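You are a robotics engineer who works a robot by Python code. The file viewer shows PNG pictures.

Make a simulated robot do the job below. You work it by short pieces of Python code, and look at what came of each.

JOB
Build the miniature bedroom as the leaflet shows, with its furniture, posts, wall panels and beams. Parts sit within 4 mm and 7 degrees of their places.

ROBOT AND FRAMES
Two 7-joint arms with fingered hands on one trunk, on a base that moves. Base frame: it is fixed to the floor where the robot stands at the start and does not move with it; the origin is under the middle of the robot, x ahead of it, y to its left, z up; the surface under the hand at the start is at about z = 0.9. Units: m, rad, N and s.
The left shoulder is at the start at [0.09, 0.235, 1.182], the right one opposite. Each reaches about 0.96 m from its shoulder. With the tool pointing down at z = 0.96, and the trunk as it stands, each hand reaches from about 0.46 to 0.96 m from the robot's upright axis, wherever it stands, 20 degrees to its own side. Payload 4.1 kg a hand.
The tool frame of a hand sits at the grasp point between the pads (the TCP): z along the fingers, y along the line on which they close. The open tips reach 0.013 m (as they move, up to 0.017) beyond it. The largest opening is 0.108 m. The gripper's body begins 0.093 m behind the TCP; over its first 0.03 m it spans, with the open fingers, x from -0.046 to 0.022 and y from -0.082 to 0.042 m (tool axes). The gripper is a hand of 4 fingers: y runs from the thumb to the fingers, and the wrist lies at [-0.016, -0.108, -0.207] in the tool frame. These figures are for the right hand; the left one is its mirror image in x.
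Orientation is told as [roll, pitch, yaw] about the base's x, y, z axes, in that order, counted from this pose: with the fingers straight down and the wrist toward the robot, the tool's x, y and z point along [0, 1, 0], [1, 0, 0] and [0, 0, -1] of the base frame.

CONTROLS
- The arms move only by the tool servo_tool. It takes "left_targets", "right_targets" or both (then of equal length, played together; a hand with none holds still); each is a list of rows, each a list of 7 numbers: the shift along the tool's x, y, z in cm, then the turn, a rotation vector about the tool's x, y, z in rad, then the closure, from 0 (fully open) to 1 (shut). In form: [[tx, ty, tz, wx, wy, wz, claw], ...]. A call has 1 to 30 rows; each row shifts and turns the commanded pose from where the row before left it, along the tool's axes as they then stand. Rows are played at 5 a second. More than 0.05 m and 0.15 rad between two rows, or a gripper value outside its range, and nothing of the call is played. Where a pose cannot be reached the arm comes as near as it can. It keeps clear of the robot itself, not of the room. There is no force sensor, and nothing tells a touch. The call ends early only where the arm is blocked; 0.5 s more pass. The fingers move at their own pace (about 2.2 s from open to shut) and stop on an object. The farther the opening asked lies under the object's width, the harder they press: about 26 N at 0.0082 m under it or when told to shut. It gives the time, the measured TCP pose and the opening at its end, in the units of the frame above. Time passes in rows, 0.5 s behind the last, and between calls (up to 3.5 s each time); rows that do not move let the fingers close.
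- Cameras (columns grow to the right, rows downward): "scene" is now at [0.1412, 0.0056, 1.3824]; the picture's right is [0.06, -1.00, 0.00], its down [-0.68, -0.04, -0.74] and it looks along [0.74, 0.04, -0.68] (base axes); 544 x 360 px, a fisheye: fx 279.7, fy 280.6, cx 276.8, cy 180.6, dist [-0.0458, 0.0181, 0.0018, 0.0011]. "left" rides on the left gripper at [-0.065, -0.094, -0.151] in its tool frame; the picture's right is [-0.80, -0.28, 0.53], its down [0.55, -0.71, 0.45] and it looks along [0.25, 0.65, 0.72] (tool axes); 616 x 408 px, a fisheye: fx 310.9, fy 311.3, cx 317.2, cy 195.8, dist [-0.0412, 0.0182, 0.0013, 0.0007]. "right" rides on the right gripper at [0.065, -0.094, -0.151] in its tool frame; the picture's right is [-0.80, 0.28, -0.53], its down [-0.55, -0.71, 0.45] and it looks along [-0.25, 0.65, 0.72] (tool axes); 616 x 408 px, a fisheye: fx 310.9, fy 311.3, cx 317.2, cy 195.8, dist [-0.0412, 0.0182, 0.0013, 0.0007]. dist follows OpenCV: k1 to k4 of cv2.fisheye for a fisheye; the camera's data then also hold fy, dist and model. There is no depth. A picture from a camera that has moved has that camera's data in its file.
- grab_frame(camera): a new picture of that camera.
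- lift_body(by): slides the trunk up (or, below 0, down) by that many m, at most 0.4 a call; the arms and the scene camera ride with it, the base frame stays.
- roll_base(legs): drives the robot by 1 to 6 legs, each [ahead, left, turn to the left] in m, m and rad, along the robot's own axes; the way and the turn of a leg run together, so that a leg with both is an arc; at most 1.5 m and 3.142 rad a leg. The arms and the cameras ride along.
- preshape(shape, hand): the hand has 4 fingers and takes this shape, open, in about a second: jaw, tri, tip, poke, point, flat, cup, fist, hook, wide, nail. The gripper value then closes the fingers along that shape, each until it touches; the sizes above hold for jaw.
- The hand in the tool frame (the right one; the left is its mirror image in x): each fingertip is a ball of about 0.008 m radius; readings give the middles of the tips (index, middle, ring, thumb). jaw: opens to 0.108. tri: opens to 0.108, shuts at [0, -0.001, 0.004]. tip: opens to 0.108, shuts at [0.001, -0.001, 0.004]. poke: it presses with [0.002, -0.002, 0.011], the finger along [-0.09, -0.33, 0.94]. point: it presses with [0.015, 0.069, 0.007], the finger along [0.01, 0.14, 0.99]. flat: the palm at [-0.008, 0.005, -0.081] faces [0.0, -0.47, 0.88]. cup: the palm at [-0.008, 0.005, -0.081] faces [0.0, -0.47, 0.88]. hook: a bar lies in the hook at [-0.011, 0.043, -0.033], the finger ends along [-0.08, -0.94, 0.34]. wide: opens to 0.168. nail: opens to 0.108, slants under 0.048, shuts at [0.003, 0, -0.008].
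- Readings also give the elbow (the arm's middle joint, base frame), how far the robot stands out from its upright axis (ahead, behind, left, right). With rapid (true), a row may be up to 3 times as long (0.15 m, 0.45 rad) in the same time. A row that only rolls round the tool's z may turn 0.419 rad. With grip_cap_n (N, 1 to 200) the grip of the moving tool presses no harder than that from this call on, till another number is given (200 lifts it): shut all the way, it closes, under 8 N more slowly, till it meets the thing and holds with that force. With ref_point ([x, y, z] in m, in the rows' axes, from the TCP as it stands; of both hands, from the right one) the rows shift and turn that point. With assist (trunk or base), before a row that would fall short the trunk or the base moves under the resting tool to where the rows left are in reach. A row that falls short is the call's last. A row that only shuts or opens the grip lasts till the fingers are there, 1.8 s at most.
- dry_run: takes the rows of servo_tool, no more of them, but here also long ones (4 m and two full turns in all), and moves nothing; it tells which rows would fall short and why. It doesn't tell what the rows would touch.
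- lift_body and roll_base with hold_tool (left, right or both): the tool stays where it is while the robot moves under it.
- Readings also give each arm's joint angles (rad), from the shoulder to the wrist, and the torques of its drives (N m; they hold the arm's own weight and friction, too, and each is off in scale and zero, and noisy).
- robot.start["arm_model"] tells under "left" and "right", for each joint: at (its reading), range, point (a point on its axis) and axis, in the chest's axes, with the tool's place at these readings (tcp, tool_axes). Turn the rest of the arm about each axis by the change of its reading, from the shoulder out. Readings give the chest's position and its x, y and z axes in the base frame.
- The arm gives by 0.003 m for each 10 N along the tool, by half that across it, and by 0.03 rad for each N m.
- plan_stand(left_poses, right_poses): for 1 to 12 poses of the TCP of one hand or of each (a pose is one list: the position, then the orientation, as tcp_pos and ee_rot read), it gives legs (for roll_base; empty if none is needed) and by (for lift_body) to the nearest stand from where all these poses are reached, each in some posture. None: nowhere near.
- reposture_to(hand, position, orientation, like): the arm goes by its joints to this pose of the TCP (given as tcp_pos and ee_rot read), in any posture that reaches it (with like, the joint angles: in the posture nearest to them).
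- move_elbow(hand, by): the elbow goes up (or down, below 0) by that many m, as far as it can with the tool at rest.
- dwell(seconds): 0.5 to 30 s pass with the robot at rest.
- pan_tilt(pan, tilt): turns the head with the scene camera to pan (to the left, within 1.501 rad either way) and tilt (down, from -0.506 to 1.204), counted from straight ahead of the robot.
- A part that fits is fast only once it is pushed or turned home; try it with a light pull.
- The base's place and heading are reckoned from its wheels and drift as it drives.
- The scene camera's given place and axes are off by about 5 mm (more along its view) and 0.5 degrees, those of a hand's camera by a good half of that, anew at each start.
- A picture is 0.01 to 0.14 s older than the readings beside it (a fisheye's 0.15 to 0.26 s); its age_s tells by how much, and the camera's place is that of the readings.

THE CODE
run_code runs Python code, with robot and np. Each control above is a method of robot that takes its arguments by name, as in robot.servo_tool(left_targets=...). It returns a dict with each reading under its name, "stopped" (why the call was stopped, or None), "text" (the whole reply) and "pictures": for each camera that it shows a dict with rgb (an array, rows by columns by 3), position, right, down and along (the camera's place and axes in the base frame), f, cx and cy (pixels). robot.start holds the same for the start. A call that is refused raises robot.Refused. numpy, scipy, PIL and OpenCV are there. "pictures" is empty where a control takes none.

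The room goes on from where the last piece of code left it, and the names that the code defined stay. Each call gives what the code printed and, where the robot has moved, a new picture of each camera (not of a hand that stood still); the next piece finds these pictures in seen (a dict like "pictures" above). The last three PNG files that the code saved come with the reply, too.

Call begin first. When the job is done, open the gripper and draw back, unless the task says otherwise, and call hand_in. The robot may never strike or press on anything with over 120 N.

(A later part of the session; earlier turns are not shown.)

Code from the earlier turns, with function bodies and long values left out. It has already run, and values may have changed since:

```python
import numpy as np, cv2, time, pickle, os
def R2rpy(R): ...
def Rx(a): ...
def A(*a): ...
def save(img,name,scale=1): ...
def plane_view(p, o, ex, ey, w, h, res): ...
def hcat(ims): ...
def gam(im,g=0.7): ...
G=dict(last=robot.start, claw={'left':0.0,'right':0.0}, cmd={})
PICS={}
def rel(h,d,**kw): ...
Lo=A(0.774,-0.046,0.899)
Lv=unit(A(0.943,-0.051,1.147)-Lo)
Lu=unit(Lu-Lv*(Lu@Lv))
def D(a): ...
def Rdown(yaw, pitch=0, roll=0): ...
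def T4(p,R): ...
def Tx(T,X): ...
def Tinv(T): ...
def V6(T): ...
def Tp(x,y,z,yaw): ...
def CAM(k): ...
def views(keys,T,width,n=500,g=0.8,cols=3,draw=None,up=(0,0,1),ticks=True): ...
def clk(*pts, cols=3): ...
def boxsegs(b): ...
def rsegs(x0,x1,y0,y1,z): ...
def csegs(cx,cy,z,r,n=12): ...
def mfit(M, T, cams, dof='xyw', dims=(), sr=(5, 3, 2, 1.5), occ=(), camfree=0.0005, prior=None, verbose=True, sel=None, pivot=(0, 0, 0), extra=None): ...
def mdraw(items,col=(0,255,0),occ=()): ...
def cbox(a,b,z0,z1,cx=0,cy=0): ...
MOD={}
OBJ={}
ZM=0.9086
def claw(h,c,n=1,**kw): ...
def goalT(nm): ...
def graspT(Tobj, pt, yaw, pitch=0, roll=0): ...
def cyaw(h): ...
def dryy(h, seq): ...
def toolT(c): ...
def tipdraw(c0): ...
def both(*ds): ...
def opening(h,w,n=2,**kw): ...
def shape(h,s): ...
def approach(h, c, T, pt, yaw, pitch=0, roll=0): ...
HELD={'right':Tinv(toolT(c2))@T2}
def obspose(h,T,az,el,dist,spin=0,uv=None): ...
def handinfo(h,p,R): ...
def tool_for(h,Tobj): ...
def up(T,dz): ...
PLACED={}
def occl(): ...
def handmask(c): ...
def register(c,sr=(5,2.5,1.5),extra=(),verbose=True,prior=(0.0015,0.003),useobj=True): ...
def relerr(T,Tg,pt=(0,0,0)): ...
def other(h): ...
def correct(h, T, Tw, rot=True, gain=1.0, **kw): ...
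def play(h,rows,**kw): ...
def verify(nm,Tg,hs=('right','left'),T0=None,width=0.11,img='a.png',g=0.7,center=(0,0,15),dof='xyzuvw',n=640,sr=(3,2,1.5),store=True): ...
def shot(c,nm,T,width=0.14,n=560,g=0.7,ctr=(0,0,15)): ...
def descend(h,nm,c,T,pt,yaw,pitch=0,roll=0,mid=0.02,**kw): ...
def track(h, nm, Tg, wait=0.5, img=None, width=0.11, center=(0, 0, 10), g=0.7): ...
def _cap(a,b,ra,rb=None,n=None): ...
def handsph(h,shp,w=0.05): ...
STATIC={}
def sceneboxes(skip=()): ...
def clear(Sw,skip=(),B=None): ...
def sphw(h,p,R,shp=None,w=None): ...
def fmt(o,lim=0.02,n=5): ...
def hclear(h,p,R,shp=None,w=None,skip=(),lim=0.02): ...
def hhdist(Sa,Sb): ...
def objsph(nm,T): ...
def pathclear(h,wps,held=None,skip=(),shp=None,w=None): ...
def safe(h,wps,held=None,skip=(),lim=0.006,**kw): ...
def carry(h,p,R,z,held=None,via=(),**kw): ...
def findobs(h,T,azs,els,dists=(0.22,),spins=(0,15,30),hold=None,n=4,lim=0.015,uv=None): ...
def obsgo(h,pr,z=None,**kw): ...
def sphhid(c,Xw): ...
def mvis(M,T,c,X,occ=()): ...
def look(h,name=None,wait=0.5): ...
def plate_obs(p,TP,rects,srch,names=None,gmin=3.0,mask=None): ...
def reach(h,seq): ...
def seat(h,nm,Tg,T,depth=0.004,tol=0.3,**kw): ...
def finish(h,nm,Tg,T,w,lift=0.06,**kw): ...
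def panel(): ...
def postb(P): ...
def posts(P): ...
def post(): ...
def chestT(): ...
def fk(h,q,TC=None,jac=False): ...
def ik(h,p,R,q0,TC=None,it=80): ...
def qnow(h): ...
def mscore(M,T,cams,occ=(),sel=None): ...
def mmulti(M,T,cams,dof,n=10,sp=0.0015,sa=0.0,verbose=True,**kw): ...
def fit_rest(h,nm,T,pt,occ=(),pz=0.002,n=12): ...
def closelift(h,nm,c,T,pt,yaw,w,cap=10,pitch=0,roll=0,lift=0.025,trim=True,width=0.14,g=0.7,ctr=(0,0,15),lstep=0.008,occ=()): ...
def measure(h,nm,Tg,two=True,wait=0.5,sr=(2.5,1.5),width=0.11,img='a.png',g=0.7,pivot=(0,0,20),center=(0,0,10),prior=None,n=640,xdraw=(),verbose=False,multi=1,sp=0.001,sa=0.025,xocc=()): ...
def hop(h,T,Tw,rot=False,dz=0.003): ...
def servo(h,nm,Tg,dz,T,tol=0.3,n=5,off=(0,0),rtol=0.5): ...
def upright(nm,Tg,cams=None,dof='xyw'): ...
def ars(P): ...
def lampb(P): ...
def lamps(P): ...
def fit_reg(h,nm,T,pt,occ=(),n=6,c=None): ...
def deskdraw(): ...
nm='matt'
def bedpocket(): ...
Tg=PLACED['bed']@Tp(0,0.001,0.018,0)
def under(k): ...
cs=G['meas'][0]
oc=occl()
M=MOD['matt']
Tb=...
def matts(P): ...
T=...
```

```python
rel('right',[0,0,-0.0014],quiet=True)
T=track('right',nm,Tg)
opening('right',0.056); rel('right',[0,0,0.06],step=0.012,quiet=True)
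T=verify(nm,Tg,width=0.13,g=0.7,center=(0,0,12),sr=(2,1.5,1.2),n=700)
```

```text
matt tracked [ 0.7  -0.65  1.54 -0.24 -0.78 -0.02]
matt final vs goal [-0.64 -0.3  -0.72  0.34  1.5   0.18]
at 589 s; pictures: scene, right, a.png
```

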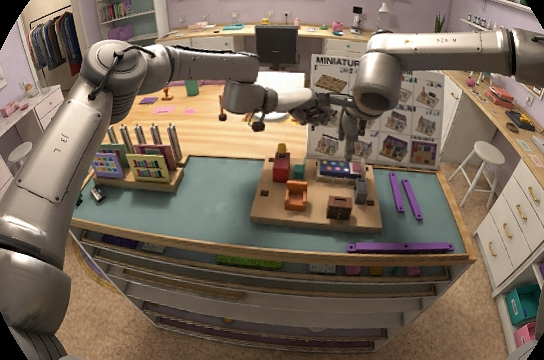

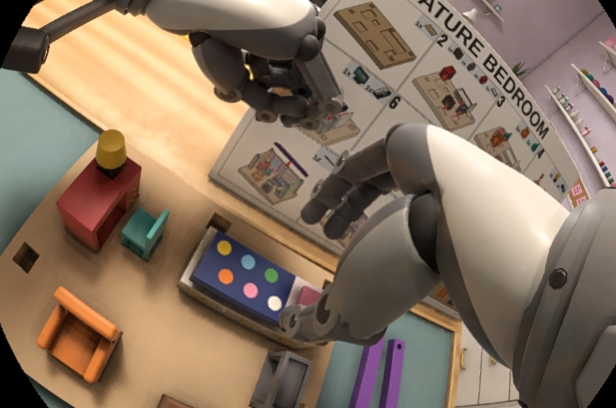

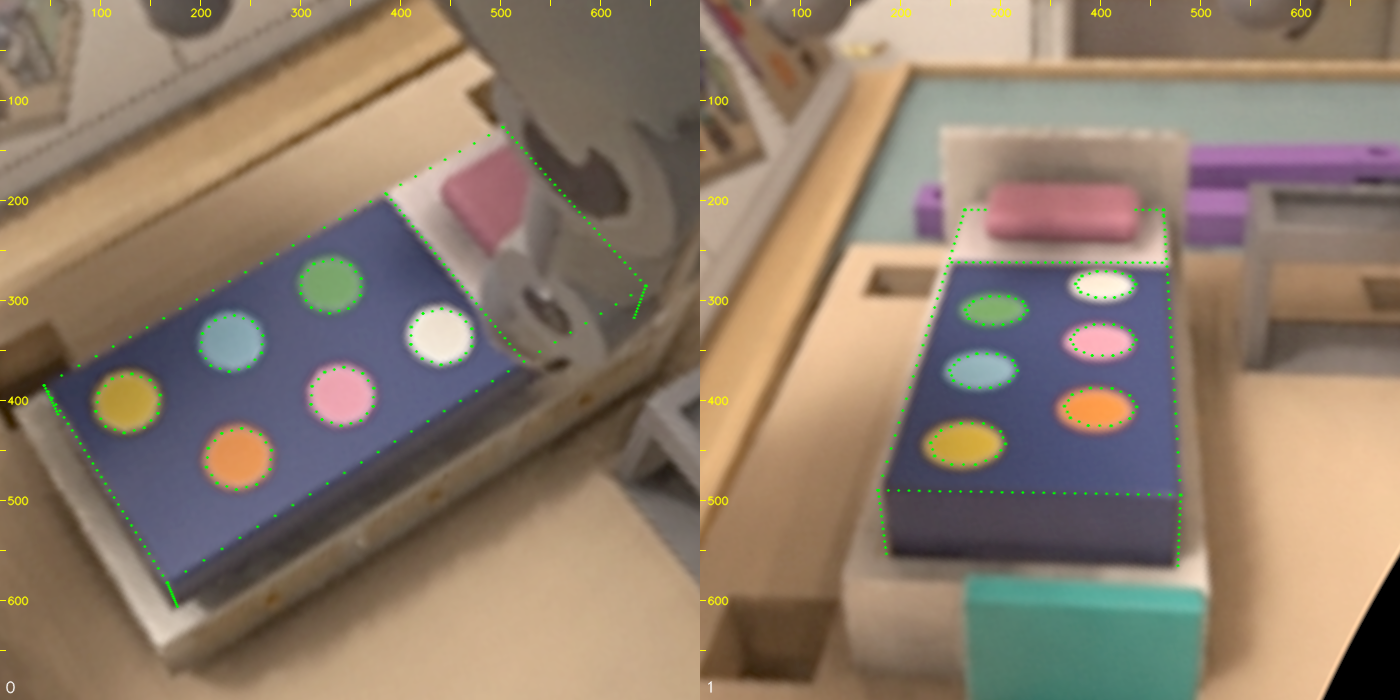

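```python
upright('matt',up(Tg,-0.0007))
safe('right',[((0.62,-0.18,1.10),None),((0.56,-0.32,1.10),Rdown(-20,-10))]); shape('right','fist')
safe('left',[((0.77,-0.03,1.06),None),((0.72,0.10,1.09),Rdown(-45,-35)),((0.60,0.28,1.12),Rdown(10,-25)),((0.54,0.40,1.10),Rdown(40,0))]); print(qnow('left'))
ks=['lf0','lf1','lf2','lf3','lf4','ls1']
views(ks,(0.537,0.575,0.925),0.07)
print('front top L',clk((33,218),(530,183),(1078,77),(640,545)) if False else clk((33,218),(530,183),(1078,77),(143,545)))
print('front top R',clk((297,48),(789,38),(1385,92),(412,703),(405,622)) )
print('front bot R',clk((293,131),(785,162),(1376,214),(402,806),(397,773)) )
print('foot front R bot',clk((253,215),(747,252),(1303,276),(337,810),(323,829)) )
```

```text
matt upright [-0.17 -0.35 -0.   -0.   -0.    0.16]
right clear {}
right pos [ 0.5588 -0.323   1.0973] rpy(deg) [  0.4  -9.8 -20. ] w 0.0550 | err mm [-1.2 -3.  -2.7] deg [0.4 0.1 0.1]
left clear {}
left pos [0.5412 0.3977 1.099 ] rpy(deg) [ 0.2  0.1 39.6] w 0.0003 | err mm [ 1.2 -2.3 -1. ] deg [ 0.1  0.2 -0.4]
[ 1.833  1.639 -1.578  1.995 -1.815  1.468 -1.723]
front top L (array([0.5144, 0.5892, 0.9481]), array([5.5, 3.8, 1.6, 9.5]))
front top R (array([0.555, 0.583, 0.95 ]), array([ 1.3,  1.5,  3.4,  4.7, 10.6]))
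front bot R (array([0.5563, 0.5838, 0.9202]), array([1. , 0.7, 1.2, 2.1, 4.2]))
foot front R bot (array([0.5468, 0.5825, 0.9066]), array([0.6, 1.2, 0.8, 0.9, 3.4]))
at 598 s; pictures: scene, right, left
```

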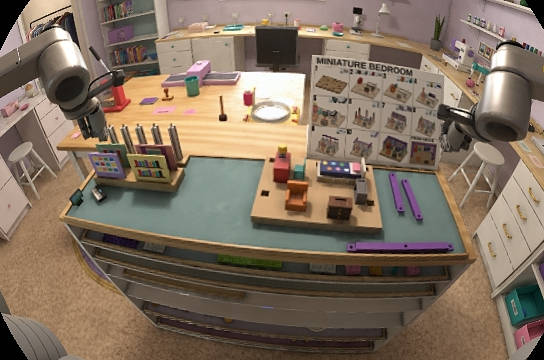

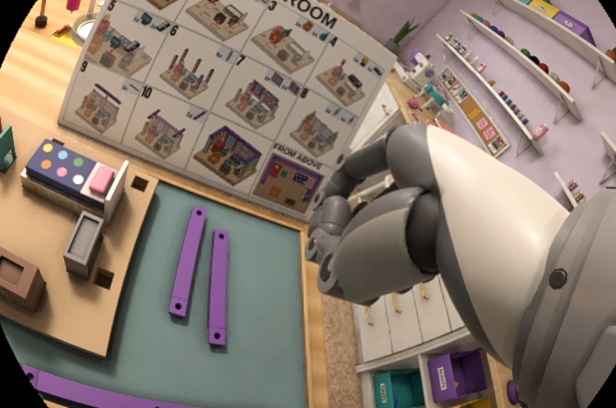

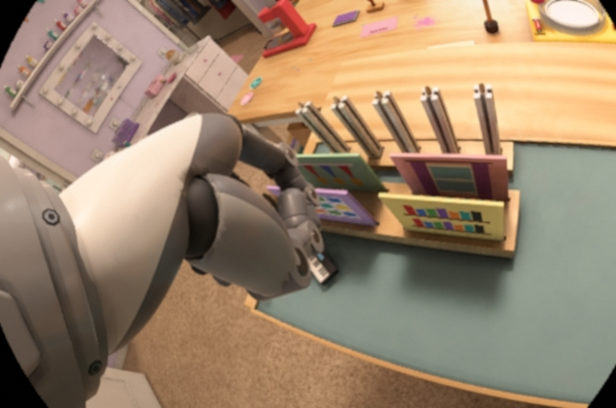

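```python
def obsshots(h,T,specs,prefix,lim=0.018):
    out=[]
    for i,(az,el,d,sp) in enumerate(specs):
        p,R=obspose(h,T,az,el,d,sp); cl=min(clear(sphw(h,p,R,'fist')).values())
        if cl<lim: print((az,el,d,sp),'clearance',round(cl*1000)); continue
        try: obsgo(h,(p,R),quiet=True)
        except RuntimeError as e: print((az,el,d,sp),e); continue
        look(h,prefix+str(i)); out.append(prefix+str(i))
    return out
STATIC['tv']=(Tp(0.535,0.588,ZM,D(-7)),(-23,23,-9,9,0,42))
ks=obsshots('left',(0.55,0.555,0.925),[(20,35,0.19,10),(55,25,0.19,10),(90,22,0.19,10),(110,35,0.19,10)],'tv')
print(ks)
save(np.vstack([views(ks,(0.535,0.588,0.928),0.065,n=400,cols=4,g=0.7),views(ks,(0.568,0.522,0.918),0.085,n=400,cols=4,g=0.6)]),'a.png')
```

```text
left clear {}
left clear {}
left clear {}
left hand would fall short: row 1, 2 (row 1: joint 1, 2 at its end (1 is at the shoulder); short by 0.026 m and 0.209 rad; another posture of the arm reaches the last pose; with assist the robot looks for a place from which the rows are in reach)
left fingertips at the last pose, as now bent (base frame): [[0.441, 0.516, 0.972], [0.438, 0.467, 0.991], [0.425, 0.457, 0.992], [0.442, 0.514, 0.987]]
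(90, 22, 0.19, 10) reach
(110, 35, 0.19, 10) clearance 3
['tv0', 'tv1']
at 606 s; pictures: scene, left, a.png
```

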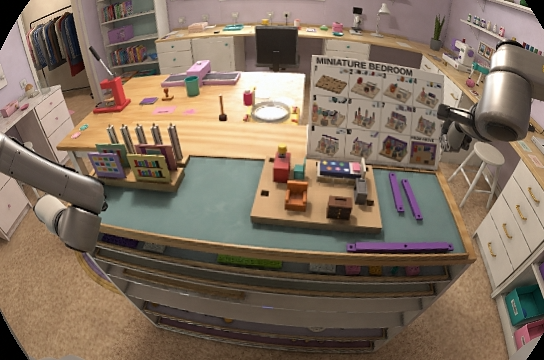

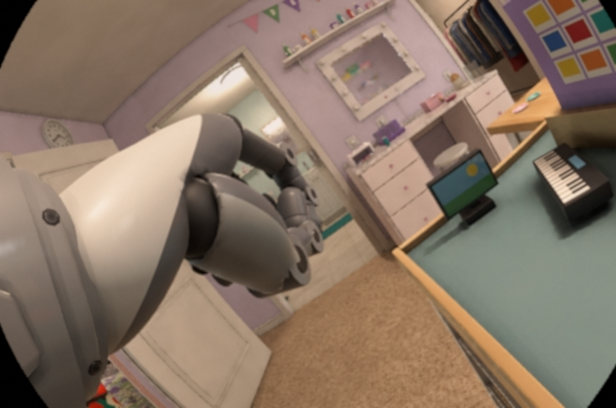

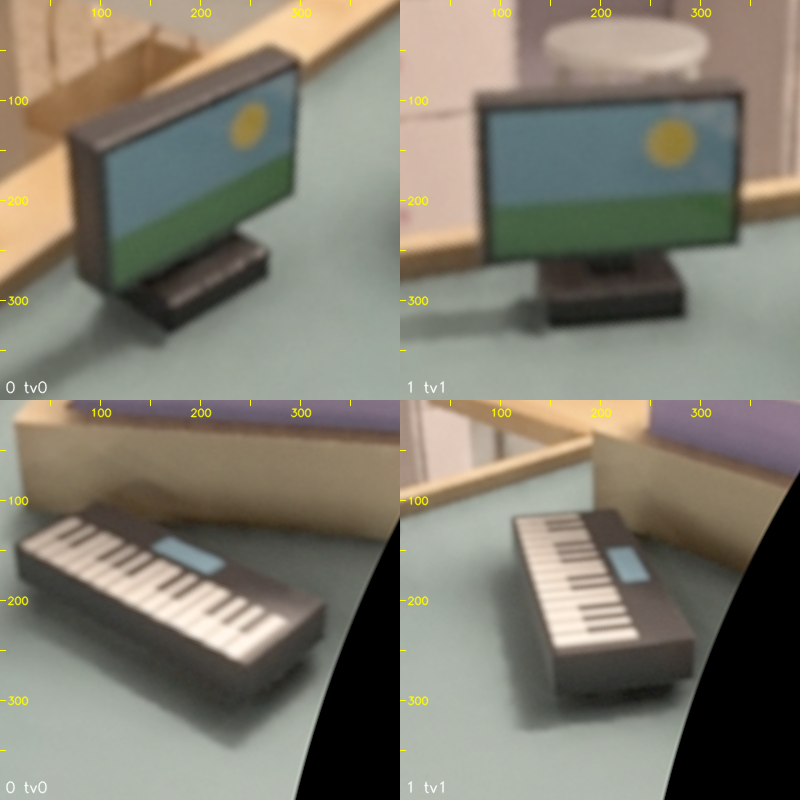

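```python
def tvb(P): return [cbox(P['fa'],P['fb'],0,P['fh']),cbox(P['t'],P['w'],P['z0'],P['z1'],P['ox']),cbox(4,8,0,P['z0'])]
def tvs(P): return boxsegs(tvb(P)[0])+boxsegs(tvb(P)[1])
MOD['tv']=dict(P=dict(fa=16,fb=24,fh=6,t=7,w=42,z0=12,z1=40,ox=0),boxes=tvb,segs=tvs)
ks=['tv0','tv1','lf0','lf2','lf3','lf4']; oc=[]
T=mmulti(MOD['tv'],Tp(0.535,0.589,ZM,D(83)),ks,'xyw',n=8,sp=0.002,sa=0.04,sr=(4,2.5,1.5))
OBJ['tv']=mfit(MOD['tv'],T,ks,'xyw',('fa','fb','fh','t','w','z0','z1','ox'),sr=(3,2,1.5,1.2))
a=views(G['fitcams'][:4],Tx(OBJ['tv'],A(0,0,0.02)),0.065,n=400,cols=4,g=0.7,draw=mdraw([(MOD['tv'],OBJ['tv'])]))
def kbb(P): return [cbox(P['fa'],P['fb'],0,P['z0'],0,P['fy']),cbox(P['a'],P['b'],P['z0'],P['z1'])]
def kbs(P): return boxsegs(kbb(P)[0])+boxsegs(kbb(P)[1])+rsegs(-P['da']/2,P['da']/2,P['d0'],P['d1'],P['z1']+0.3)
MOD['kb']=dict(P=dict(fa=40,fb=16,fy=0,a=64,b=28,z0=8,z1=17,da=16,d0=-11.5,d1=-4),boxes=kbb,segs=kbs)
ks=['tv0','tv1','lf0','lf2','lf3','lf1','lf6']
T=mmulti(MOD['kb'],Tp(0.571,0.521,ZM,D(57)),ks,'xyw',n=8,sp=0.002,sa=0.04,sr=(4,2.5,1.5))
OBJ['kb']=mfit(MOD['kb'],T,ks,'xyw',('a','b','z0','z1','da','d0','d1'),sr=(3,2,1.5,1.2))
b=views(G['fitcams'][:4],Tx(OBJ['kb'],A(0,0,0.01)),0.085,n=400,cols=4,g=0.6,draw=mdraw([(MOD['kb'],OBJ['kb'])]))
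save(np.vstack([a,b]),'a.png')
```

```text
multi [376, 361, 361, 360, 353, 352, 346, 312] [537.1 590.4 908.6] [ 0.   0.  76.9]
fit [537.  591.1 908.6] [ 0.   0.  76.5] sd {'x': 0.23, 'y': 0.38, 'w': 0.17} {'fa': '15.84(0.56)', 'fb': '23.77(0.18)', 'fh': '5.97(0.17)', 't': '6.78(0.10)', 'w': '44.10(0.10)', 'z0': '10.98(0.20)', 'z1': '38.94(0.17)', 'ox': '-0.02(0.32)'} n/med [(124, 0.2), (105, 0.17), (123, 0.17), (145, 0.13), (122, 0.2), (123, 0.14)]
multi [332, 330, 321, 304, 271, 270, 248, 238] [569.4 523.5 908.6] [ 0.   0.  55.8]
fit [568.9 523.4 908.6] [ 0.   0.  55.8] sd {'x': 0.28, 'y': 0.25, 'w': 0.1} {'a': '64.48(0.20)', 'b': '26.63(0.13)', 'z0': '7.62(0.48)', 'z1': '17.47(0.39)', 'da': '15.39(0.58)', 'd0': '-9.32(0.16)', 'd1': '-4.14(0.15)'} n/med [(40, 0.39), (101, 0.17), (89, 0.16), (120, 0.25), (71, 0.11), (73, 0.14), (135, 0.18)]
at 606 s; pictures: a.png
```

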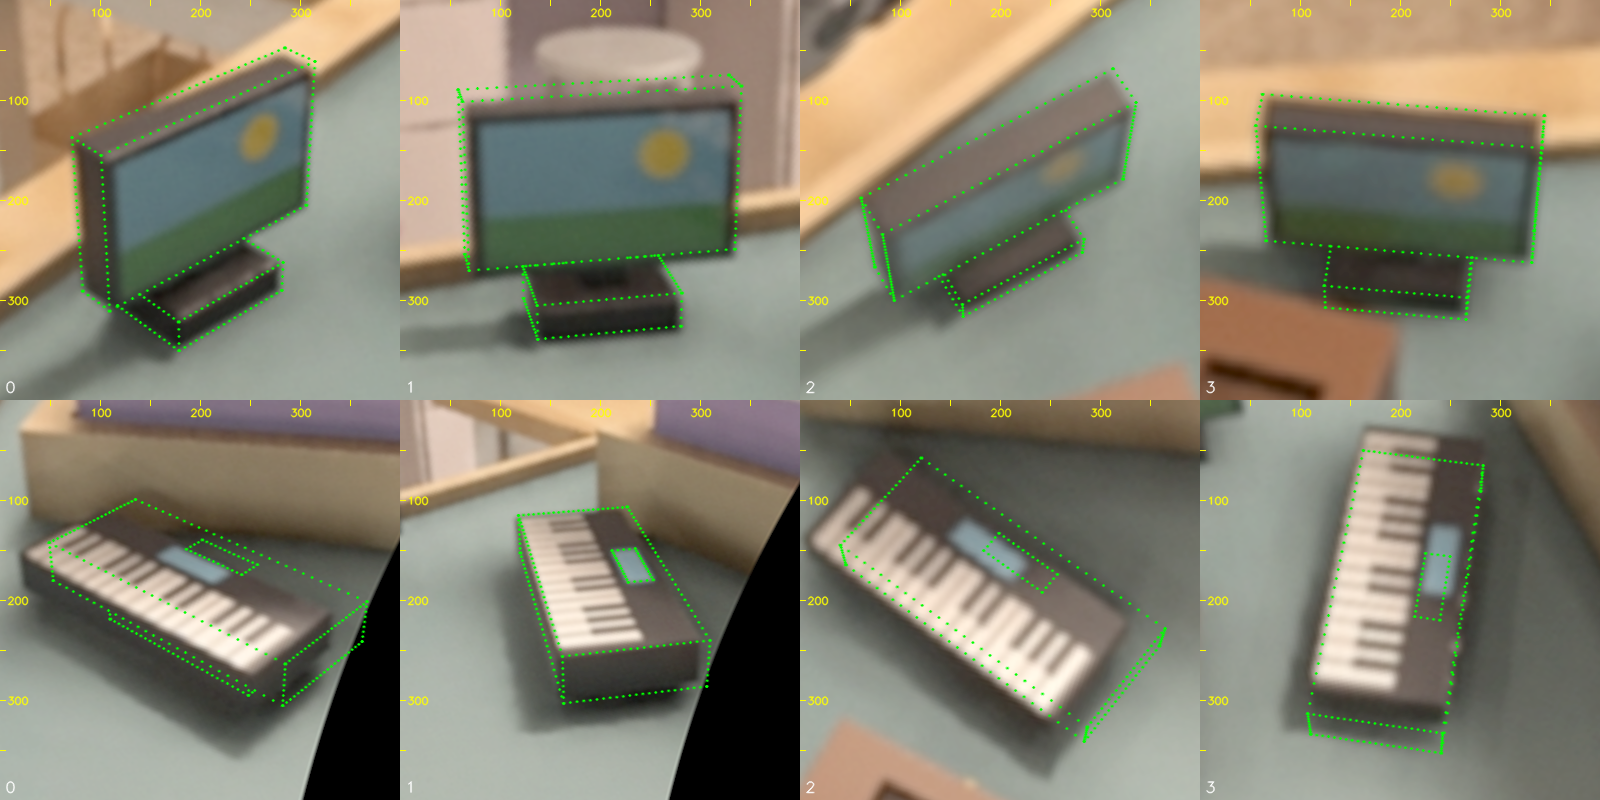

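```python
MOD['tv']['P'].update(fa=16,fb=24,fh=6,t=7,w=44,z0=11,z1=39,ox=0); STATIC.pop('tv'); STATIC.pop('kb')
def kbs(P): return boxsegs(kbb(P)[0])+boxsegs(kbb(P)[1])+rsegs(-P['da']/2,P['da']/2,P['d0'],P['d1'],P['z1']+0.4)
MOD['kb']['segs']=kbs; MOD['kb']['P'].update(z0=5,z1=14,b=28,a=64,da=16,d0=-10.5,d1=-4)
T=mmulti(MOD['kb'],OBJ['kb']@Tp(0.008,0,0,0),ks,'xyw',n=10,sp=0.002,sa=0.02,sr=(3,2,1.5))
OBJ['kb']=mfit(MOD['kb'],T,ks,'xyw',('a','b','z0','z1','da','d0','d1'),sr=(3,2,1.5,1.2))
save(views(G['fitcams'][:6],Tx(OBJ['kb'],A(0,0,0.01)),0.085,n=500,cols=3,g=0.6,draw=mdraw([(MOD['kb'],OBJ['kb'])])),'a.png')
```

```text
multi [417, 417, 415, 409, 396, 383, 373, 370, 350, 287] [573.1 530.1 908.6] [ 0.   0.  55.8]
fit [573.8 531.6 908.6] [ 0.   0.  55.9] sd {'x': 0.26, 'y': 0.24, 'w': 0.06} {'a': '62.70(0.14)', 'b': '26.65(0.08)', 'z0': '11.76(0.32)', 'z1': '11.69(0.32)', 'da': '16.02(0.22)', 'd0': '-10.69(0.09)', 'd1': '-5.30(0.08)'} n/med [(104, 0.11), (138, 0.08), (142, 0.07), (145, 0.12), (138, 0.07), (133, 0.05), (125, 0.12)]
at 606 s; pictures: a.png
```

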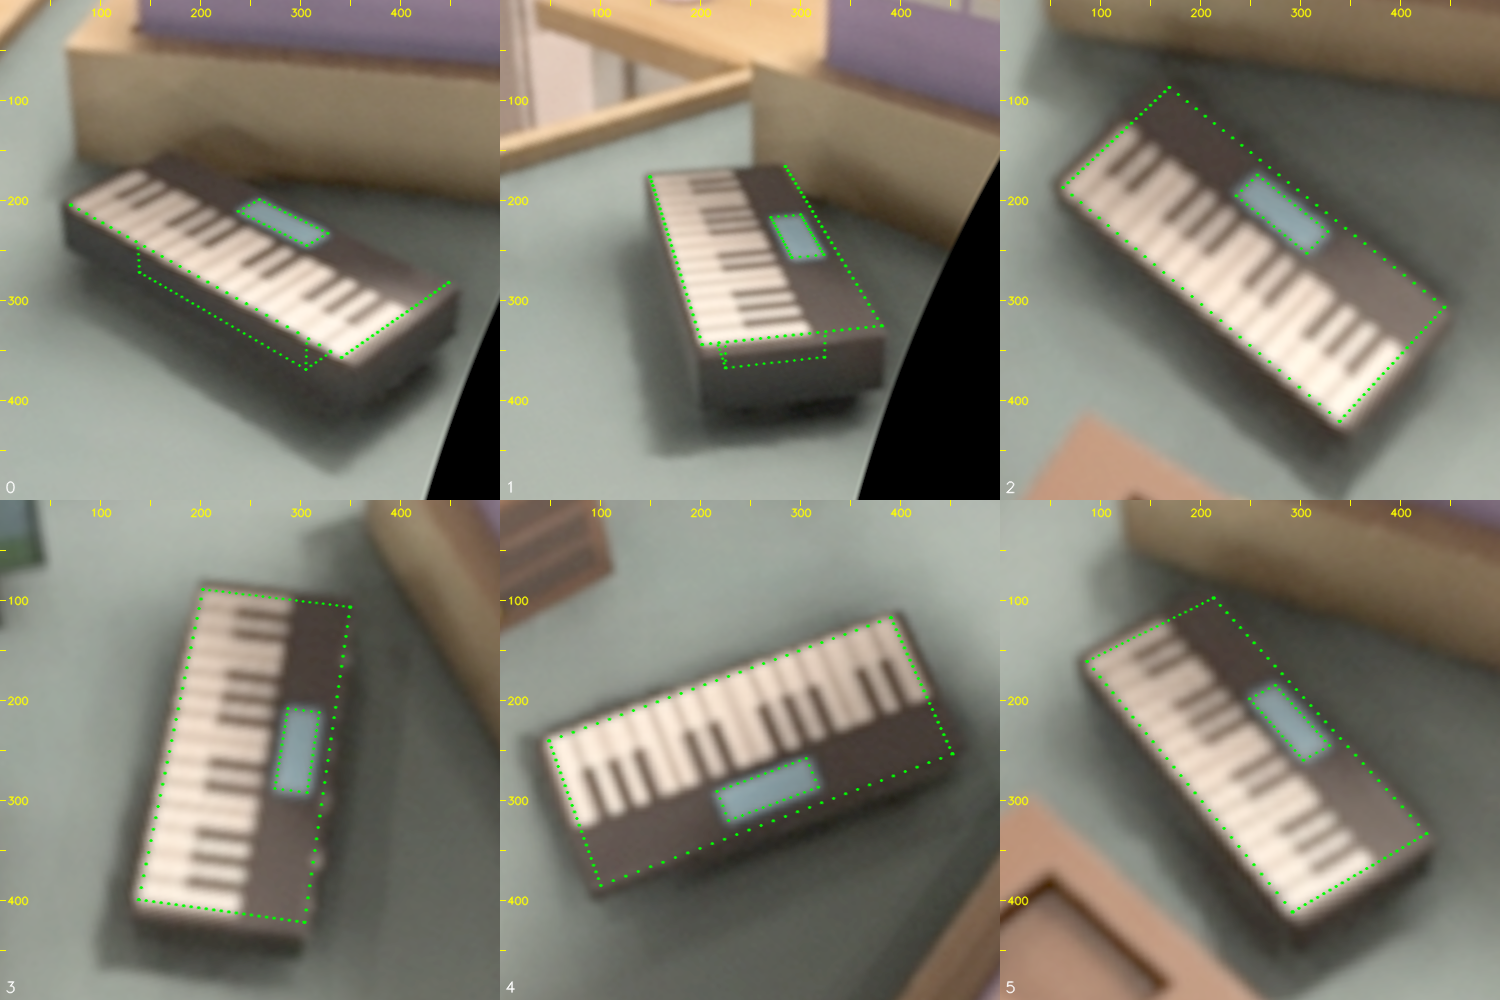

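```python
def kbs(P):
    a,b,z0,z1=P['a']/2,P['b']/2,P['z0'],P['z1']; zk=z1+0.5; k=P['ka']/2
    S=boxsegs(kbb(P)[0])+rsegs(-a,a,-b,b,z0)+[((x,y,z0),(x,y,z1)) for x in(-a,a) for y in(-b,b)]
    S+=[((-a,-b,z1),(a,-b,z1)),((a,-b,z1),(a,-4,z1)),((-a,-b,z1),(-a,-4,z1))]
    S+=[((-k,P['k1'],zk),(k,P['k1'],zk)),((k,P['k1'],zk),(k,P['k0'],zk)),((-k,P['k1'],zk),(-k,P['k0'],zk))]
    return S+rsegs(-P['da']/2,P['da']/2,P['d0'],P['d1'],zk)
MOD['kb']['segs']=kbs; MOD['kb']['P'].update(a=66,b=28,z0=4.5,z1=12.5,ka=62.7,k0=-2,k1=13,da=16,d0=-10.7,d1=-5.3)
T=mfit(MOD['kb'],up(OBJ['kb'],-0.001),ks,'xyzw',('a','b','ka','k1','da','d0','d1','z0'),sr=(1.5,1.2,1.2)); OBJ['kb']=T
save(views(G['fitcams'][:6],Tx(OBJ['kb'],A(0,0,0.01)),0.085,n=500,cols=3,g=0.55,draw=mdraw([(MOD['kb'],OBJ['kb'])])),'a.png')
for nm_,opts,Tg_ in[('tv',[('tri',(0,0,30),0,0.02),('tri',(0,0,30),180,0.02),('tip',(0,0,28),90,0.056),('tip',(0,0,28),-90,0.056)],PLACED['dresser']@Tp(0,0,0.04,0)),
   ('kb',[('tri',(0,0,9.5),90,0.04),('tri',(0,0,9.5),-90,0.04)],PLACED['stand']@Tp(0,0,0.035,0))]:
    for shp,pt,y,w in opts:
        p,R=graspT(OBJ[nm_],pt,y); p2,R2=graspT(Tg_,pt,y)
        print(nm_,shp,pt,y,round(np.degrees(R2rpy(R))[2]),round(np.degrees(R2rpy(R2))[2]),hclear('left',p,R,shp,w,skip=(nm_,),lim=0.015),hclear('left',p2,R2,shp,w,skip=(nm_,),lim=0.015))
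```

```text
fit [573.3 531.6 907.7] [ 0.   0.  55.9] sd {'x': 0.28, 'y': 0.25, 'z': 0.39, 'w': 0.08} {'a': '67.91(0.23)', 'b': '27.58(0.14)', 'ka': '62.68(0.16)', 'k1': '13.05(0.07)', 'da': '16.03(0.21)', 'd0': '-11.07(0.10)', 'd1': '-5.62(0.09)', 'z0': '3.23(0.19)'} n/med [(109, 0.11), (132, 0.17), (101, 0.09), (147, 0.14), (107, 0.08), (109, 0.08), (133, 0.29)]
tv tri (0, 0, 30) 0 76 -5 {} {}
tv tri (0, 0, 30) 180 -104 175 {} {}
tv tip (0, 0, 28) 90 166 85 {'kb': 14.8} {}
tv tip (0, 0, 28) -90 -14 -95 {} {}
kb tri (0, 0, 9.5) 90 146 86 {'mat': 0.8, 'rack': 7.7, 'purp': 7.8, 'tv': 10.7} {'stand': 9.2}
kb tri (0, 0, 9.5) -90 -34 -94 {'rack': -6.0, 'purp': -4.0, 'mat': 0.8} {'stand': 9.2}
at 606 s; pictures: a.png
```

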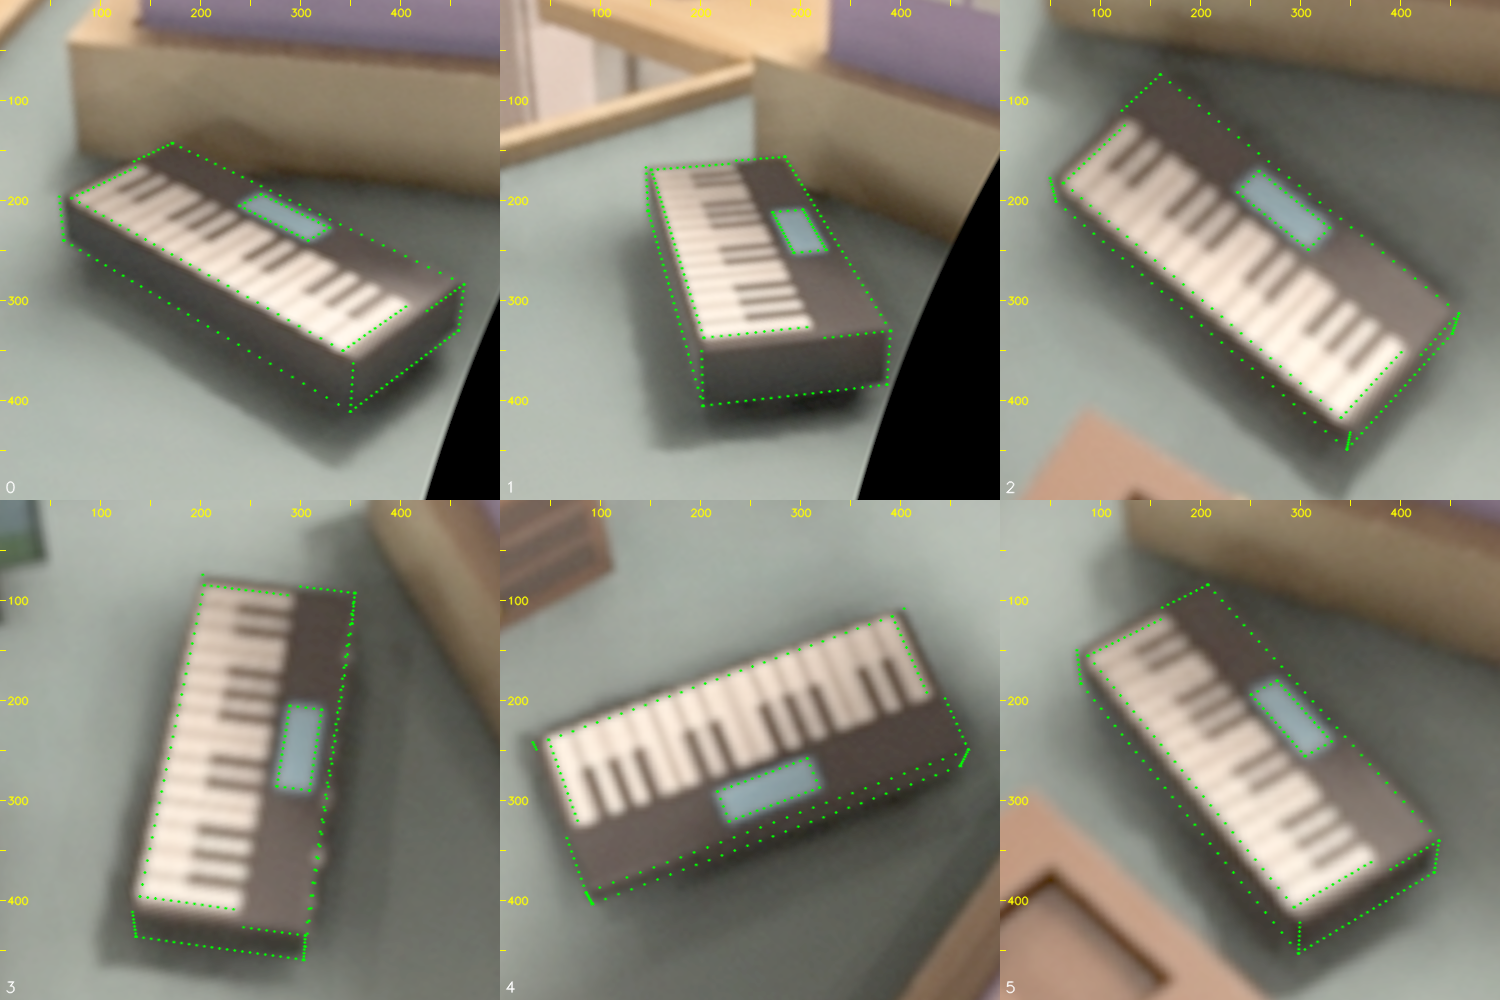

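```python
import inspect, glob, os
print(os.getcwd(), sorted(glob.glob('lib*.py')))
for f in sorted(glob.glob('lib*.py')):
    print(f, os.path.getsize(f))
print(G.keys())
print(G['cmd'])
print(os.popen('date').read())
```

```text
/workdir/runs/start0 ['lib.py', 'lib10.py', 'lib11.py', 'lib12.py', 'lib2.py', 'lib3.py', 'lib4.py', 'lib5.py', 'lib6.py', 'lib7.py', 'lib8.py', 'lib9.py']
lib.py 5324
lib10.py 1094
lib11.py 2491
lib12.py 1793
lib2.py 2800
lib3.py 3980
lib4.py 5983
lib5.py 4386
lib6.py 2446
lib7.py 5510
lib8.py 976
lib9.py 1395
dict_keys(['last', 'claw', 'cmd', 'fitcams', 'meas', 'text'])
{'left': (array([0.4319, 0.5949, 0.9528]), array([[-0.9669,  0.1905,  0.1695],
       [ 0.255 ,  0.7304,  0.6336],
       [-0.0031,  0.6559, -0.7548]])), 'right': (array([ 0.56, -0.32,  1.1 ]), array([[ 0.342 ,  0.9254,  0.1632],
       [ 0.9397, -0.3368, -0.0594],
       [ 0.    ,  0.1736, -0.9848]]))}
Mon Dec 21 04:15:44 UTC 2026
at 606 s; pictures: none, as the robot has not moved
```

```python
import types
import dis
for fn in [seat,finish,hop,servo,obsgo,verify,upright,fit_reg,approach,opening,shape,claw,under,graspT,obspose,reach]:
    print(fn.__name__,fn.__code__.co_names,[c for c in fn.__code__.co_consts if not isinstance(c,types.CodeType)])
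for k in ['tv','kb','p0','yel']: print(k,MOD[k]['P'],MOD[k]['boxes'](MOD[k]['P']),V6(OBJ[k]))
print(STATIC.keys(), OBJ.keys())
```

```text
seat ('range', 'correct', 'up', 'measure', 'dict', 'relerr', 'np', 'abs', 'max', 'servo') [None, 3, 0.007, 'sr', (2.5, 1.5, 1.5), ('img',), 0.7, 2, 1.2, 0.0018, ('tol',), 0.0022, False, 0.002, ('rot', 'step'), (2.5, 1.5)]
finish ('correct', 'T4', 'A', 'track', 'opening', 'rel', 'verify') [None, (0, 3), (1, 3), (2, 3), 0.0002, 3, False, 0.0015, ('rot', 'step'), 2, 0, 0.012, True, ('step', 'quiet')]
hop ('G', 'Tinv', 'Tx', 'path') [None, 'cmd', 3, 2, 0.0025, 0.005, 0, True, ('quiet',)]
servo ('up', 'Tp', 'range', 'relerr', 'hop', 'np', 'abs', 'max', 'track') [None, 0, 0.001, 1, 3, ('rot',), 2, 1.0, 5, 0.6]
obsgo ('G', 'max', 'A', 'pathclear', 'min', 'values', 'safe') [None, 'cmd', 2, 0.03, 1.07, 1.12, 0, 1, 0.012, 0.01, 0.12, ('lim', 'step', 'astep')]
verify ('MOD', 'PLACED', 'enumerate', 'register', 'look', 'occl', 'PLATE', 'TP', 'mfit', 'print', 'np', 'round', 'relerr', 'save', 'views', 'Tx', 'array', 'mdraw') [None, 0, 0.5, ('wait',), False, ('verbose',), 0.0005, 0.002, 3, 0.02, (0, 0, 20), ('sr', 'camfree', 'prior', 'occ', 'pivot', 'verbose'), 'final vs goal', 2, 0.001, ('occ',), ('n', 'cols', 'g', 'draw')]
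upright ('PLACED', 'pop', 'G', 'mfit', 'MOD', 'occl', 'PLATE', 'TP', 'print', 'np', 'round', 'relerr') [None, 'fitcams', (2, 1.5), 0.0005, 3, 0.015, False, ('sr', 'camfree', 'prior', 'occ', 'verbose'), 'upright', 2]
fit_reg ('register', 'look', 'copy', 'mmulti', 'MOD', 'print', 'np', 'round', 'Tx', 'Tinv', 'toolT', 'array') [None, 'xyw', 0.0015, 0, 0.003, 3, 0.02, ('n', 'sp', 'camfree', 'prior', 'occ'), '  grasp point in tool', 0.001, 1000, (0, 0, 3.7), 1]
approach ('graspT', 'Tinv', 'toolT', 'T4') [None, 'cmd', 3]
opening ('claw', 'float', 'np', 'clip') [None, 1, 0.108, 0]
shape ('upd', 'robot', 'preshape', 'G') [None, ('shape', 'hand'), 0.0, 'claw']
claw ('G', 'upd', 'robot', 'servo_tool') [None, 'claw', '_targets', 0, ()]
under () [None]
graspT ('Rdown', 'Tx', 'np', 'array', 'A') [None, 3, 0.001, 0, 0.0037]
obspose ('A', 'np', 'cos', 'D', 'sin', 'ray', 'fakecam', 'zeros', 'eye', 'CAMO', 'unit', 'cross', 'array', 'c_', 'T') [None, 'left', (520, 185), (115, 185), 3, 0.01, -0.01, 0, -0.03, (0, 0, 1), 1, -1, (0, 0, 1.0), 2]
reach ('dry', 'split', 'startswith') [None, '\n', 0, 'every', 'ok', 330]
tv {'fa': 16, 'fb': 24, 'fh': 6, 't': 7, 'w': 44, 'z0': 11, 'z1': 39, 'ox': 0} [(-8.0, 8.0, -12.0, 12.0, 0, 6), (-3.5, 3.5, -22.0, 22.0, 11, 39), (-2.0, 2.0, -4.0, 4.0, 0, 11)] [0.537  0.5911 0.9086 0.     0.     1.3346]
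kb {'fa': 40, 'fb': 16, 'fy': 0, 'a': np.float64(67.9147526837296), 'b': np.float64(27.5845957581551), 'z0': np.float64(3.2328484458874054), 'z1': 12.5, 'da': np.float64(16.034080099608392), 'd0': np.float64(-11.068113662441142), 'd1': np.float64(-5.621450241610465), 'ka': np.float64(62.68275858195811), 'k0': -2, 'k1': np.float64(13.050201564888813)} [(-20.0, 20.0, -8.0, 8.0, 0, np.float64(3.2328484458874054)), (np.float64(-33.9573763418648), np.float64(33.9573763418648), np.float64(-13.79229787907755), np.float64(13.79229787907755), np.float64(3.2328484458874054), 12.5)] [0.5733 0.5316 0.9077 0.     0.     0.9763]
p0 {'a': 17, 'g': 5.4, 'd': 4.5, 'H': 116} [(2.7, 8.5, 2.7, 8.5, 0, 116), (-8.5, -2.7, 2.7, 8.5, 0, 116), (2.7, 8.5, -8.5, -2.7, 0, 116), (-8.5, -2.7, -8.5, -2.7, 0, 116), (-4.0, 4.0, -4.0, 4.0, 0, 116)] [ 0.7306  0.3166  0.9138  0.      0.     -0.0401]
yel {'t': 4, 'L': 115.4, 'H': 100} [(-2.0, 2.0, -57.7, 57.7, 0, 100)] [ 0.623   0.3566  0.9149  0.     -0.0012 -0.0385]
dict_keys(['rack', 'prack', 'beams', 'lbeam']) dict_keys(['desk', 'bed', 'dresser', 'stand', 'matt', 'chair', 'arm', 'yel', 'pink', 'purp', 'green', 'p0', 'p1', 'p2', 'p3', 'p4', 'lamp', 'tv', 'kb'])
at 606 s; pictures: none, as the robot has not moved
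```

```python
def cellimg(k):
    p=PICS[k]; return p['rgb']
print([k for k in PICS.keys()])
print(sorted(os.listdir('.')))
c=look('scene')
save(c['rgb'],'a.png',2)
```

```text
['leaf0', 'cell4', 'cell3', 'cell2', 'cell1', 'cell5', 'cell6', 'cell7', 'cell8', 'cell12', 'cell11', 'cell10', 'cell9', 'pl0', 'pl1', 'pl2', 'pr1', 'pr2', 'pr3', 'pr4', 'pr5', 'pr6', 's_r', 's_l', 'pc0', 'pc1', 'pc2', 'pc3', 'pc4', 'pc5', 'lc0', 'lc1', 'lc2', 'lc3', 'lc4', 'lc5', 'lc6', 'lc7', 'lc8', 'ls0', 'ls1', 'ls2', 'ls3', 'lf0', 'lf1', 'lf2', 'lf3', 'lf4', 'lf5', 'lf6', 'lf7', 'h_tip_0.4', 'h_tip_0.8', 'h_tri_0.4', 'h_tri_0.8', 'h_jaw_0.4', 'h_jaw_0.8', 'tv0', 'tv1']
['.link', '.mark', '.new', '.shown', 'a.png', 'b.png', 'c.png', 'l.png', 'lib.py', 'lib10.py', 'lib11.py', 'lib12.py', 'lib2.py', 'lib3.py', 'lib4.py', 'lib5.py', 'lib6.py', 'lib7.py', 'lib8.py', 'lib9.py', 'now.json', 'pics', 'pics.pkl', 'printed.txt', 'r.png', 's.png', 't.png', 't2.png', 't3.png']
at 607 s; pictures: scene, a.png
```

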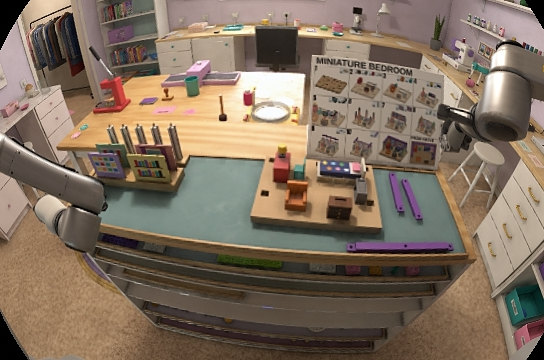

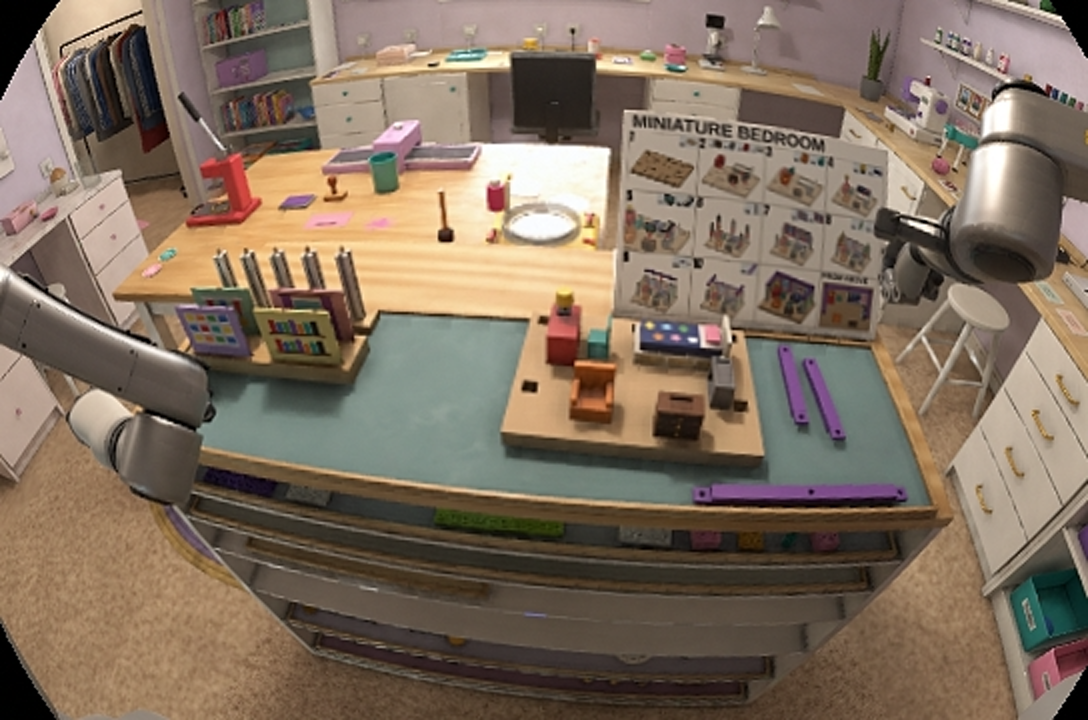

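```python
def cellview(k,n=620):
    p=PICS['cell%d'%k]; i=(k-1)%4; j=(k-1)//4
    return p
# find the cell layout by a plane view of the leaflet from each cell picture
def leafplane(p,u0,u1,v0,v1,res=0.00018):
    return plane_view(p,Lo+Lu*u0+Lv*v1,Lu,-Lv,u1-u0,v1-v0,res)
def cellrect(k):
    i=(k-1)%4; j=(k-1)//4
    return (0.002+i*0.106,0.002+(i+1)*0.106+0.006,0.18-j*0.088-0.006,0.18-j*0.088+0.092)
ims=[leafplane(PICS['cell%d'%k],*cellrect(k)) for k in (5,11,12)]
save(gam(hcat(ims),0.8),'a.png')
save(views(['tv0','tv1'],A(0.55,0.56,0.925),0.14,n=700,cols=2,g=0.7,draw=mdraw([(MOD['tv'],OBJ['tv']),(MOD['kb'],OBJ['kb'])])),'b.png')
```

```text
at 607 s; pictures: a.png, b.png
```

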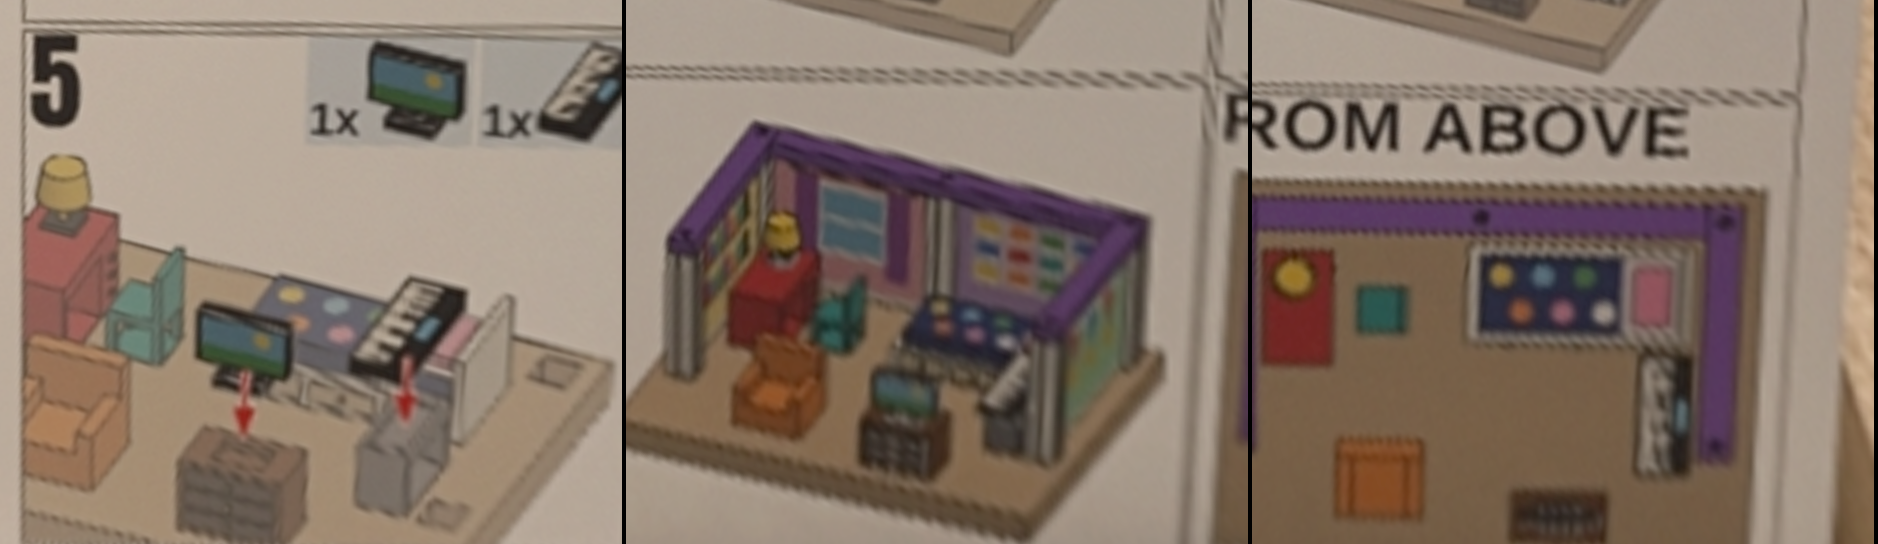

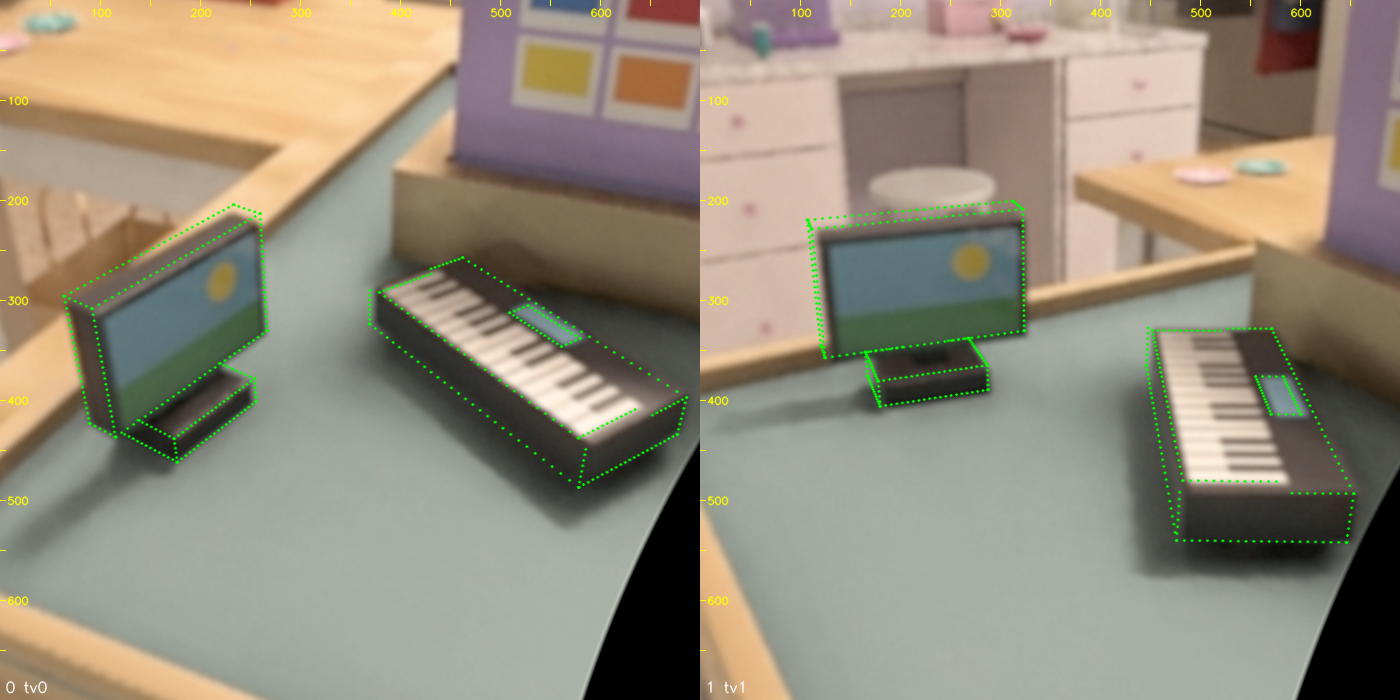

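```python
cs=[PICS['tv0'],PICS['tv1']]
for c in cs: c['mask']=handmask(c)
M=MOD['tv']; M['P'].update(z1=37.5,w=42.5)
T=mfit(M,OBJ['tv'],cs,'xyzw',dims=('t','w','z0','z1','ox'),sr=(3,2,1.5,1.5),camfree=0.0007,prior=[0.003,0.003,0.001,.1,.1,.1])
save(views(G['fitcams'],Tx(T,A(0,0,0.02)),0.07,n=700,cols=2,g=0.6,draw=mdraw([(M,T)])),'b.png')
save(views(G['fitcams'],Tx(T,A(0,0,0.02)),0.07,n=700,cols=2,g=0.6),'a.png')
Ttv=T
```

```text
Traceback (most recent call last):
  File "code117", line 3, in <module>
    for c in cs: c['mask']=handmask(c)
                           ~~~~~~~~^^^
KeyError: 'ft'
at 607 s; pictures: none, as the robot has not moved
```

```python
cs=[CAM('tv0'),CAM('tv1')]
M=MOD['tv']; M['P'].update(z1=37.5,w=42.5)
T=mfit(M,OBJ['tv'],cs,'xyzw',dims=('t','w','z0','z1','ox'),sr=(3,2,1.5,1.5),camfree=0.0007,prior=[0.003,0.003,0.001,.1,.1,.1])
save(views(G['fitcams'],Tx(T,A(0,0,0.02)),0.07,n=700,cols=2,g=0.6,draw=mdraw([(M,T)])),'b.png')
save(views(G['fitcams'],Tx(T,A(0,0,0.02)),0.07,n=700,cols=2,g=0.6),'a.png')
Ttv=T
```

```text
fit [537.7 591.3 907.5] [ 0.   0.  76.5] sd {'x': 0.74, 'y': 0.81, 'z': 0.63, 'w': 0.3} {'t': '7.69(0.19)', 'w': '43.70(0.28)', 'z0': '10.84(0.20)', 'z1': '38.41(0.23)', 'ox': '-0.05(0.25)'} n/med [(143, 0.13), (145, 0.17)]
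at 607 s; pictures: b.png, a.png
```

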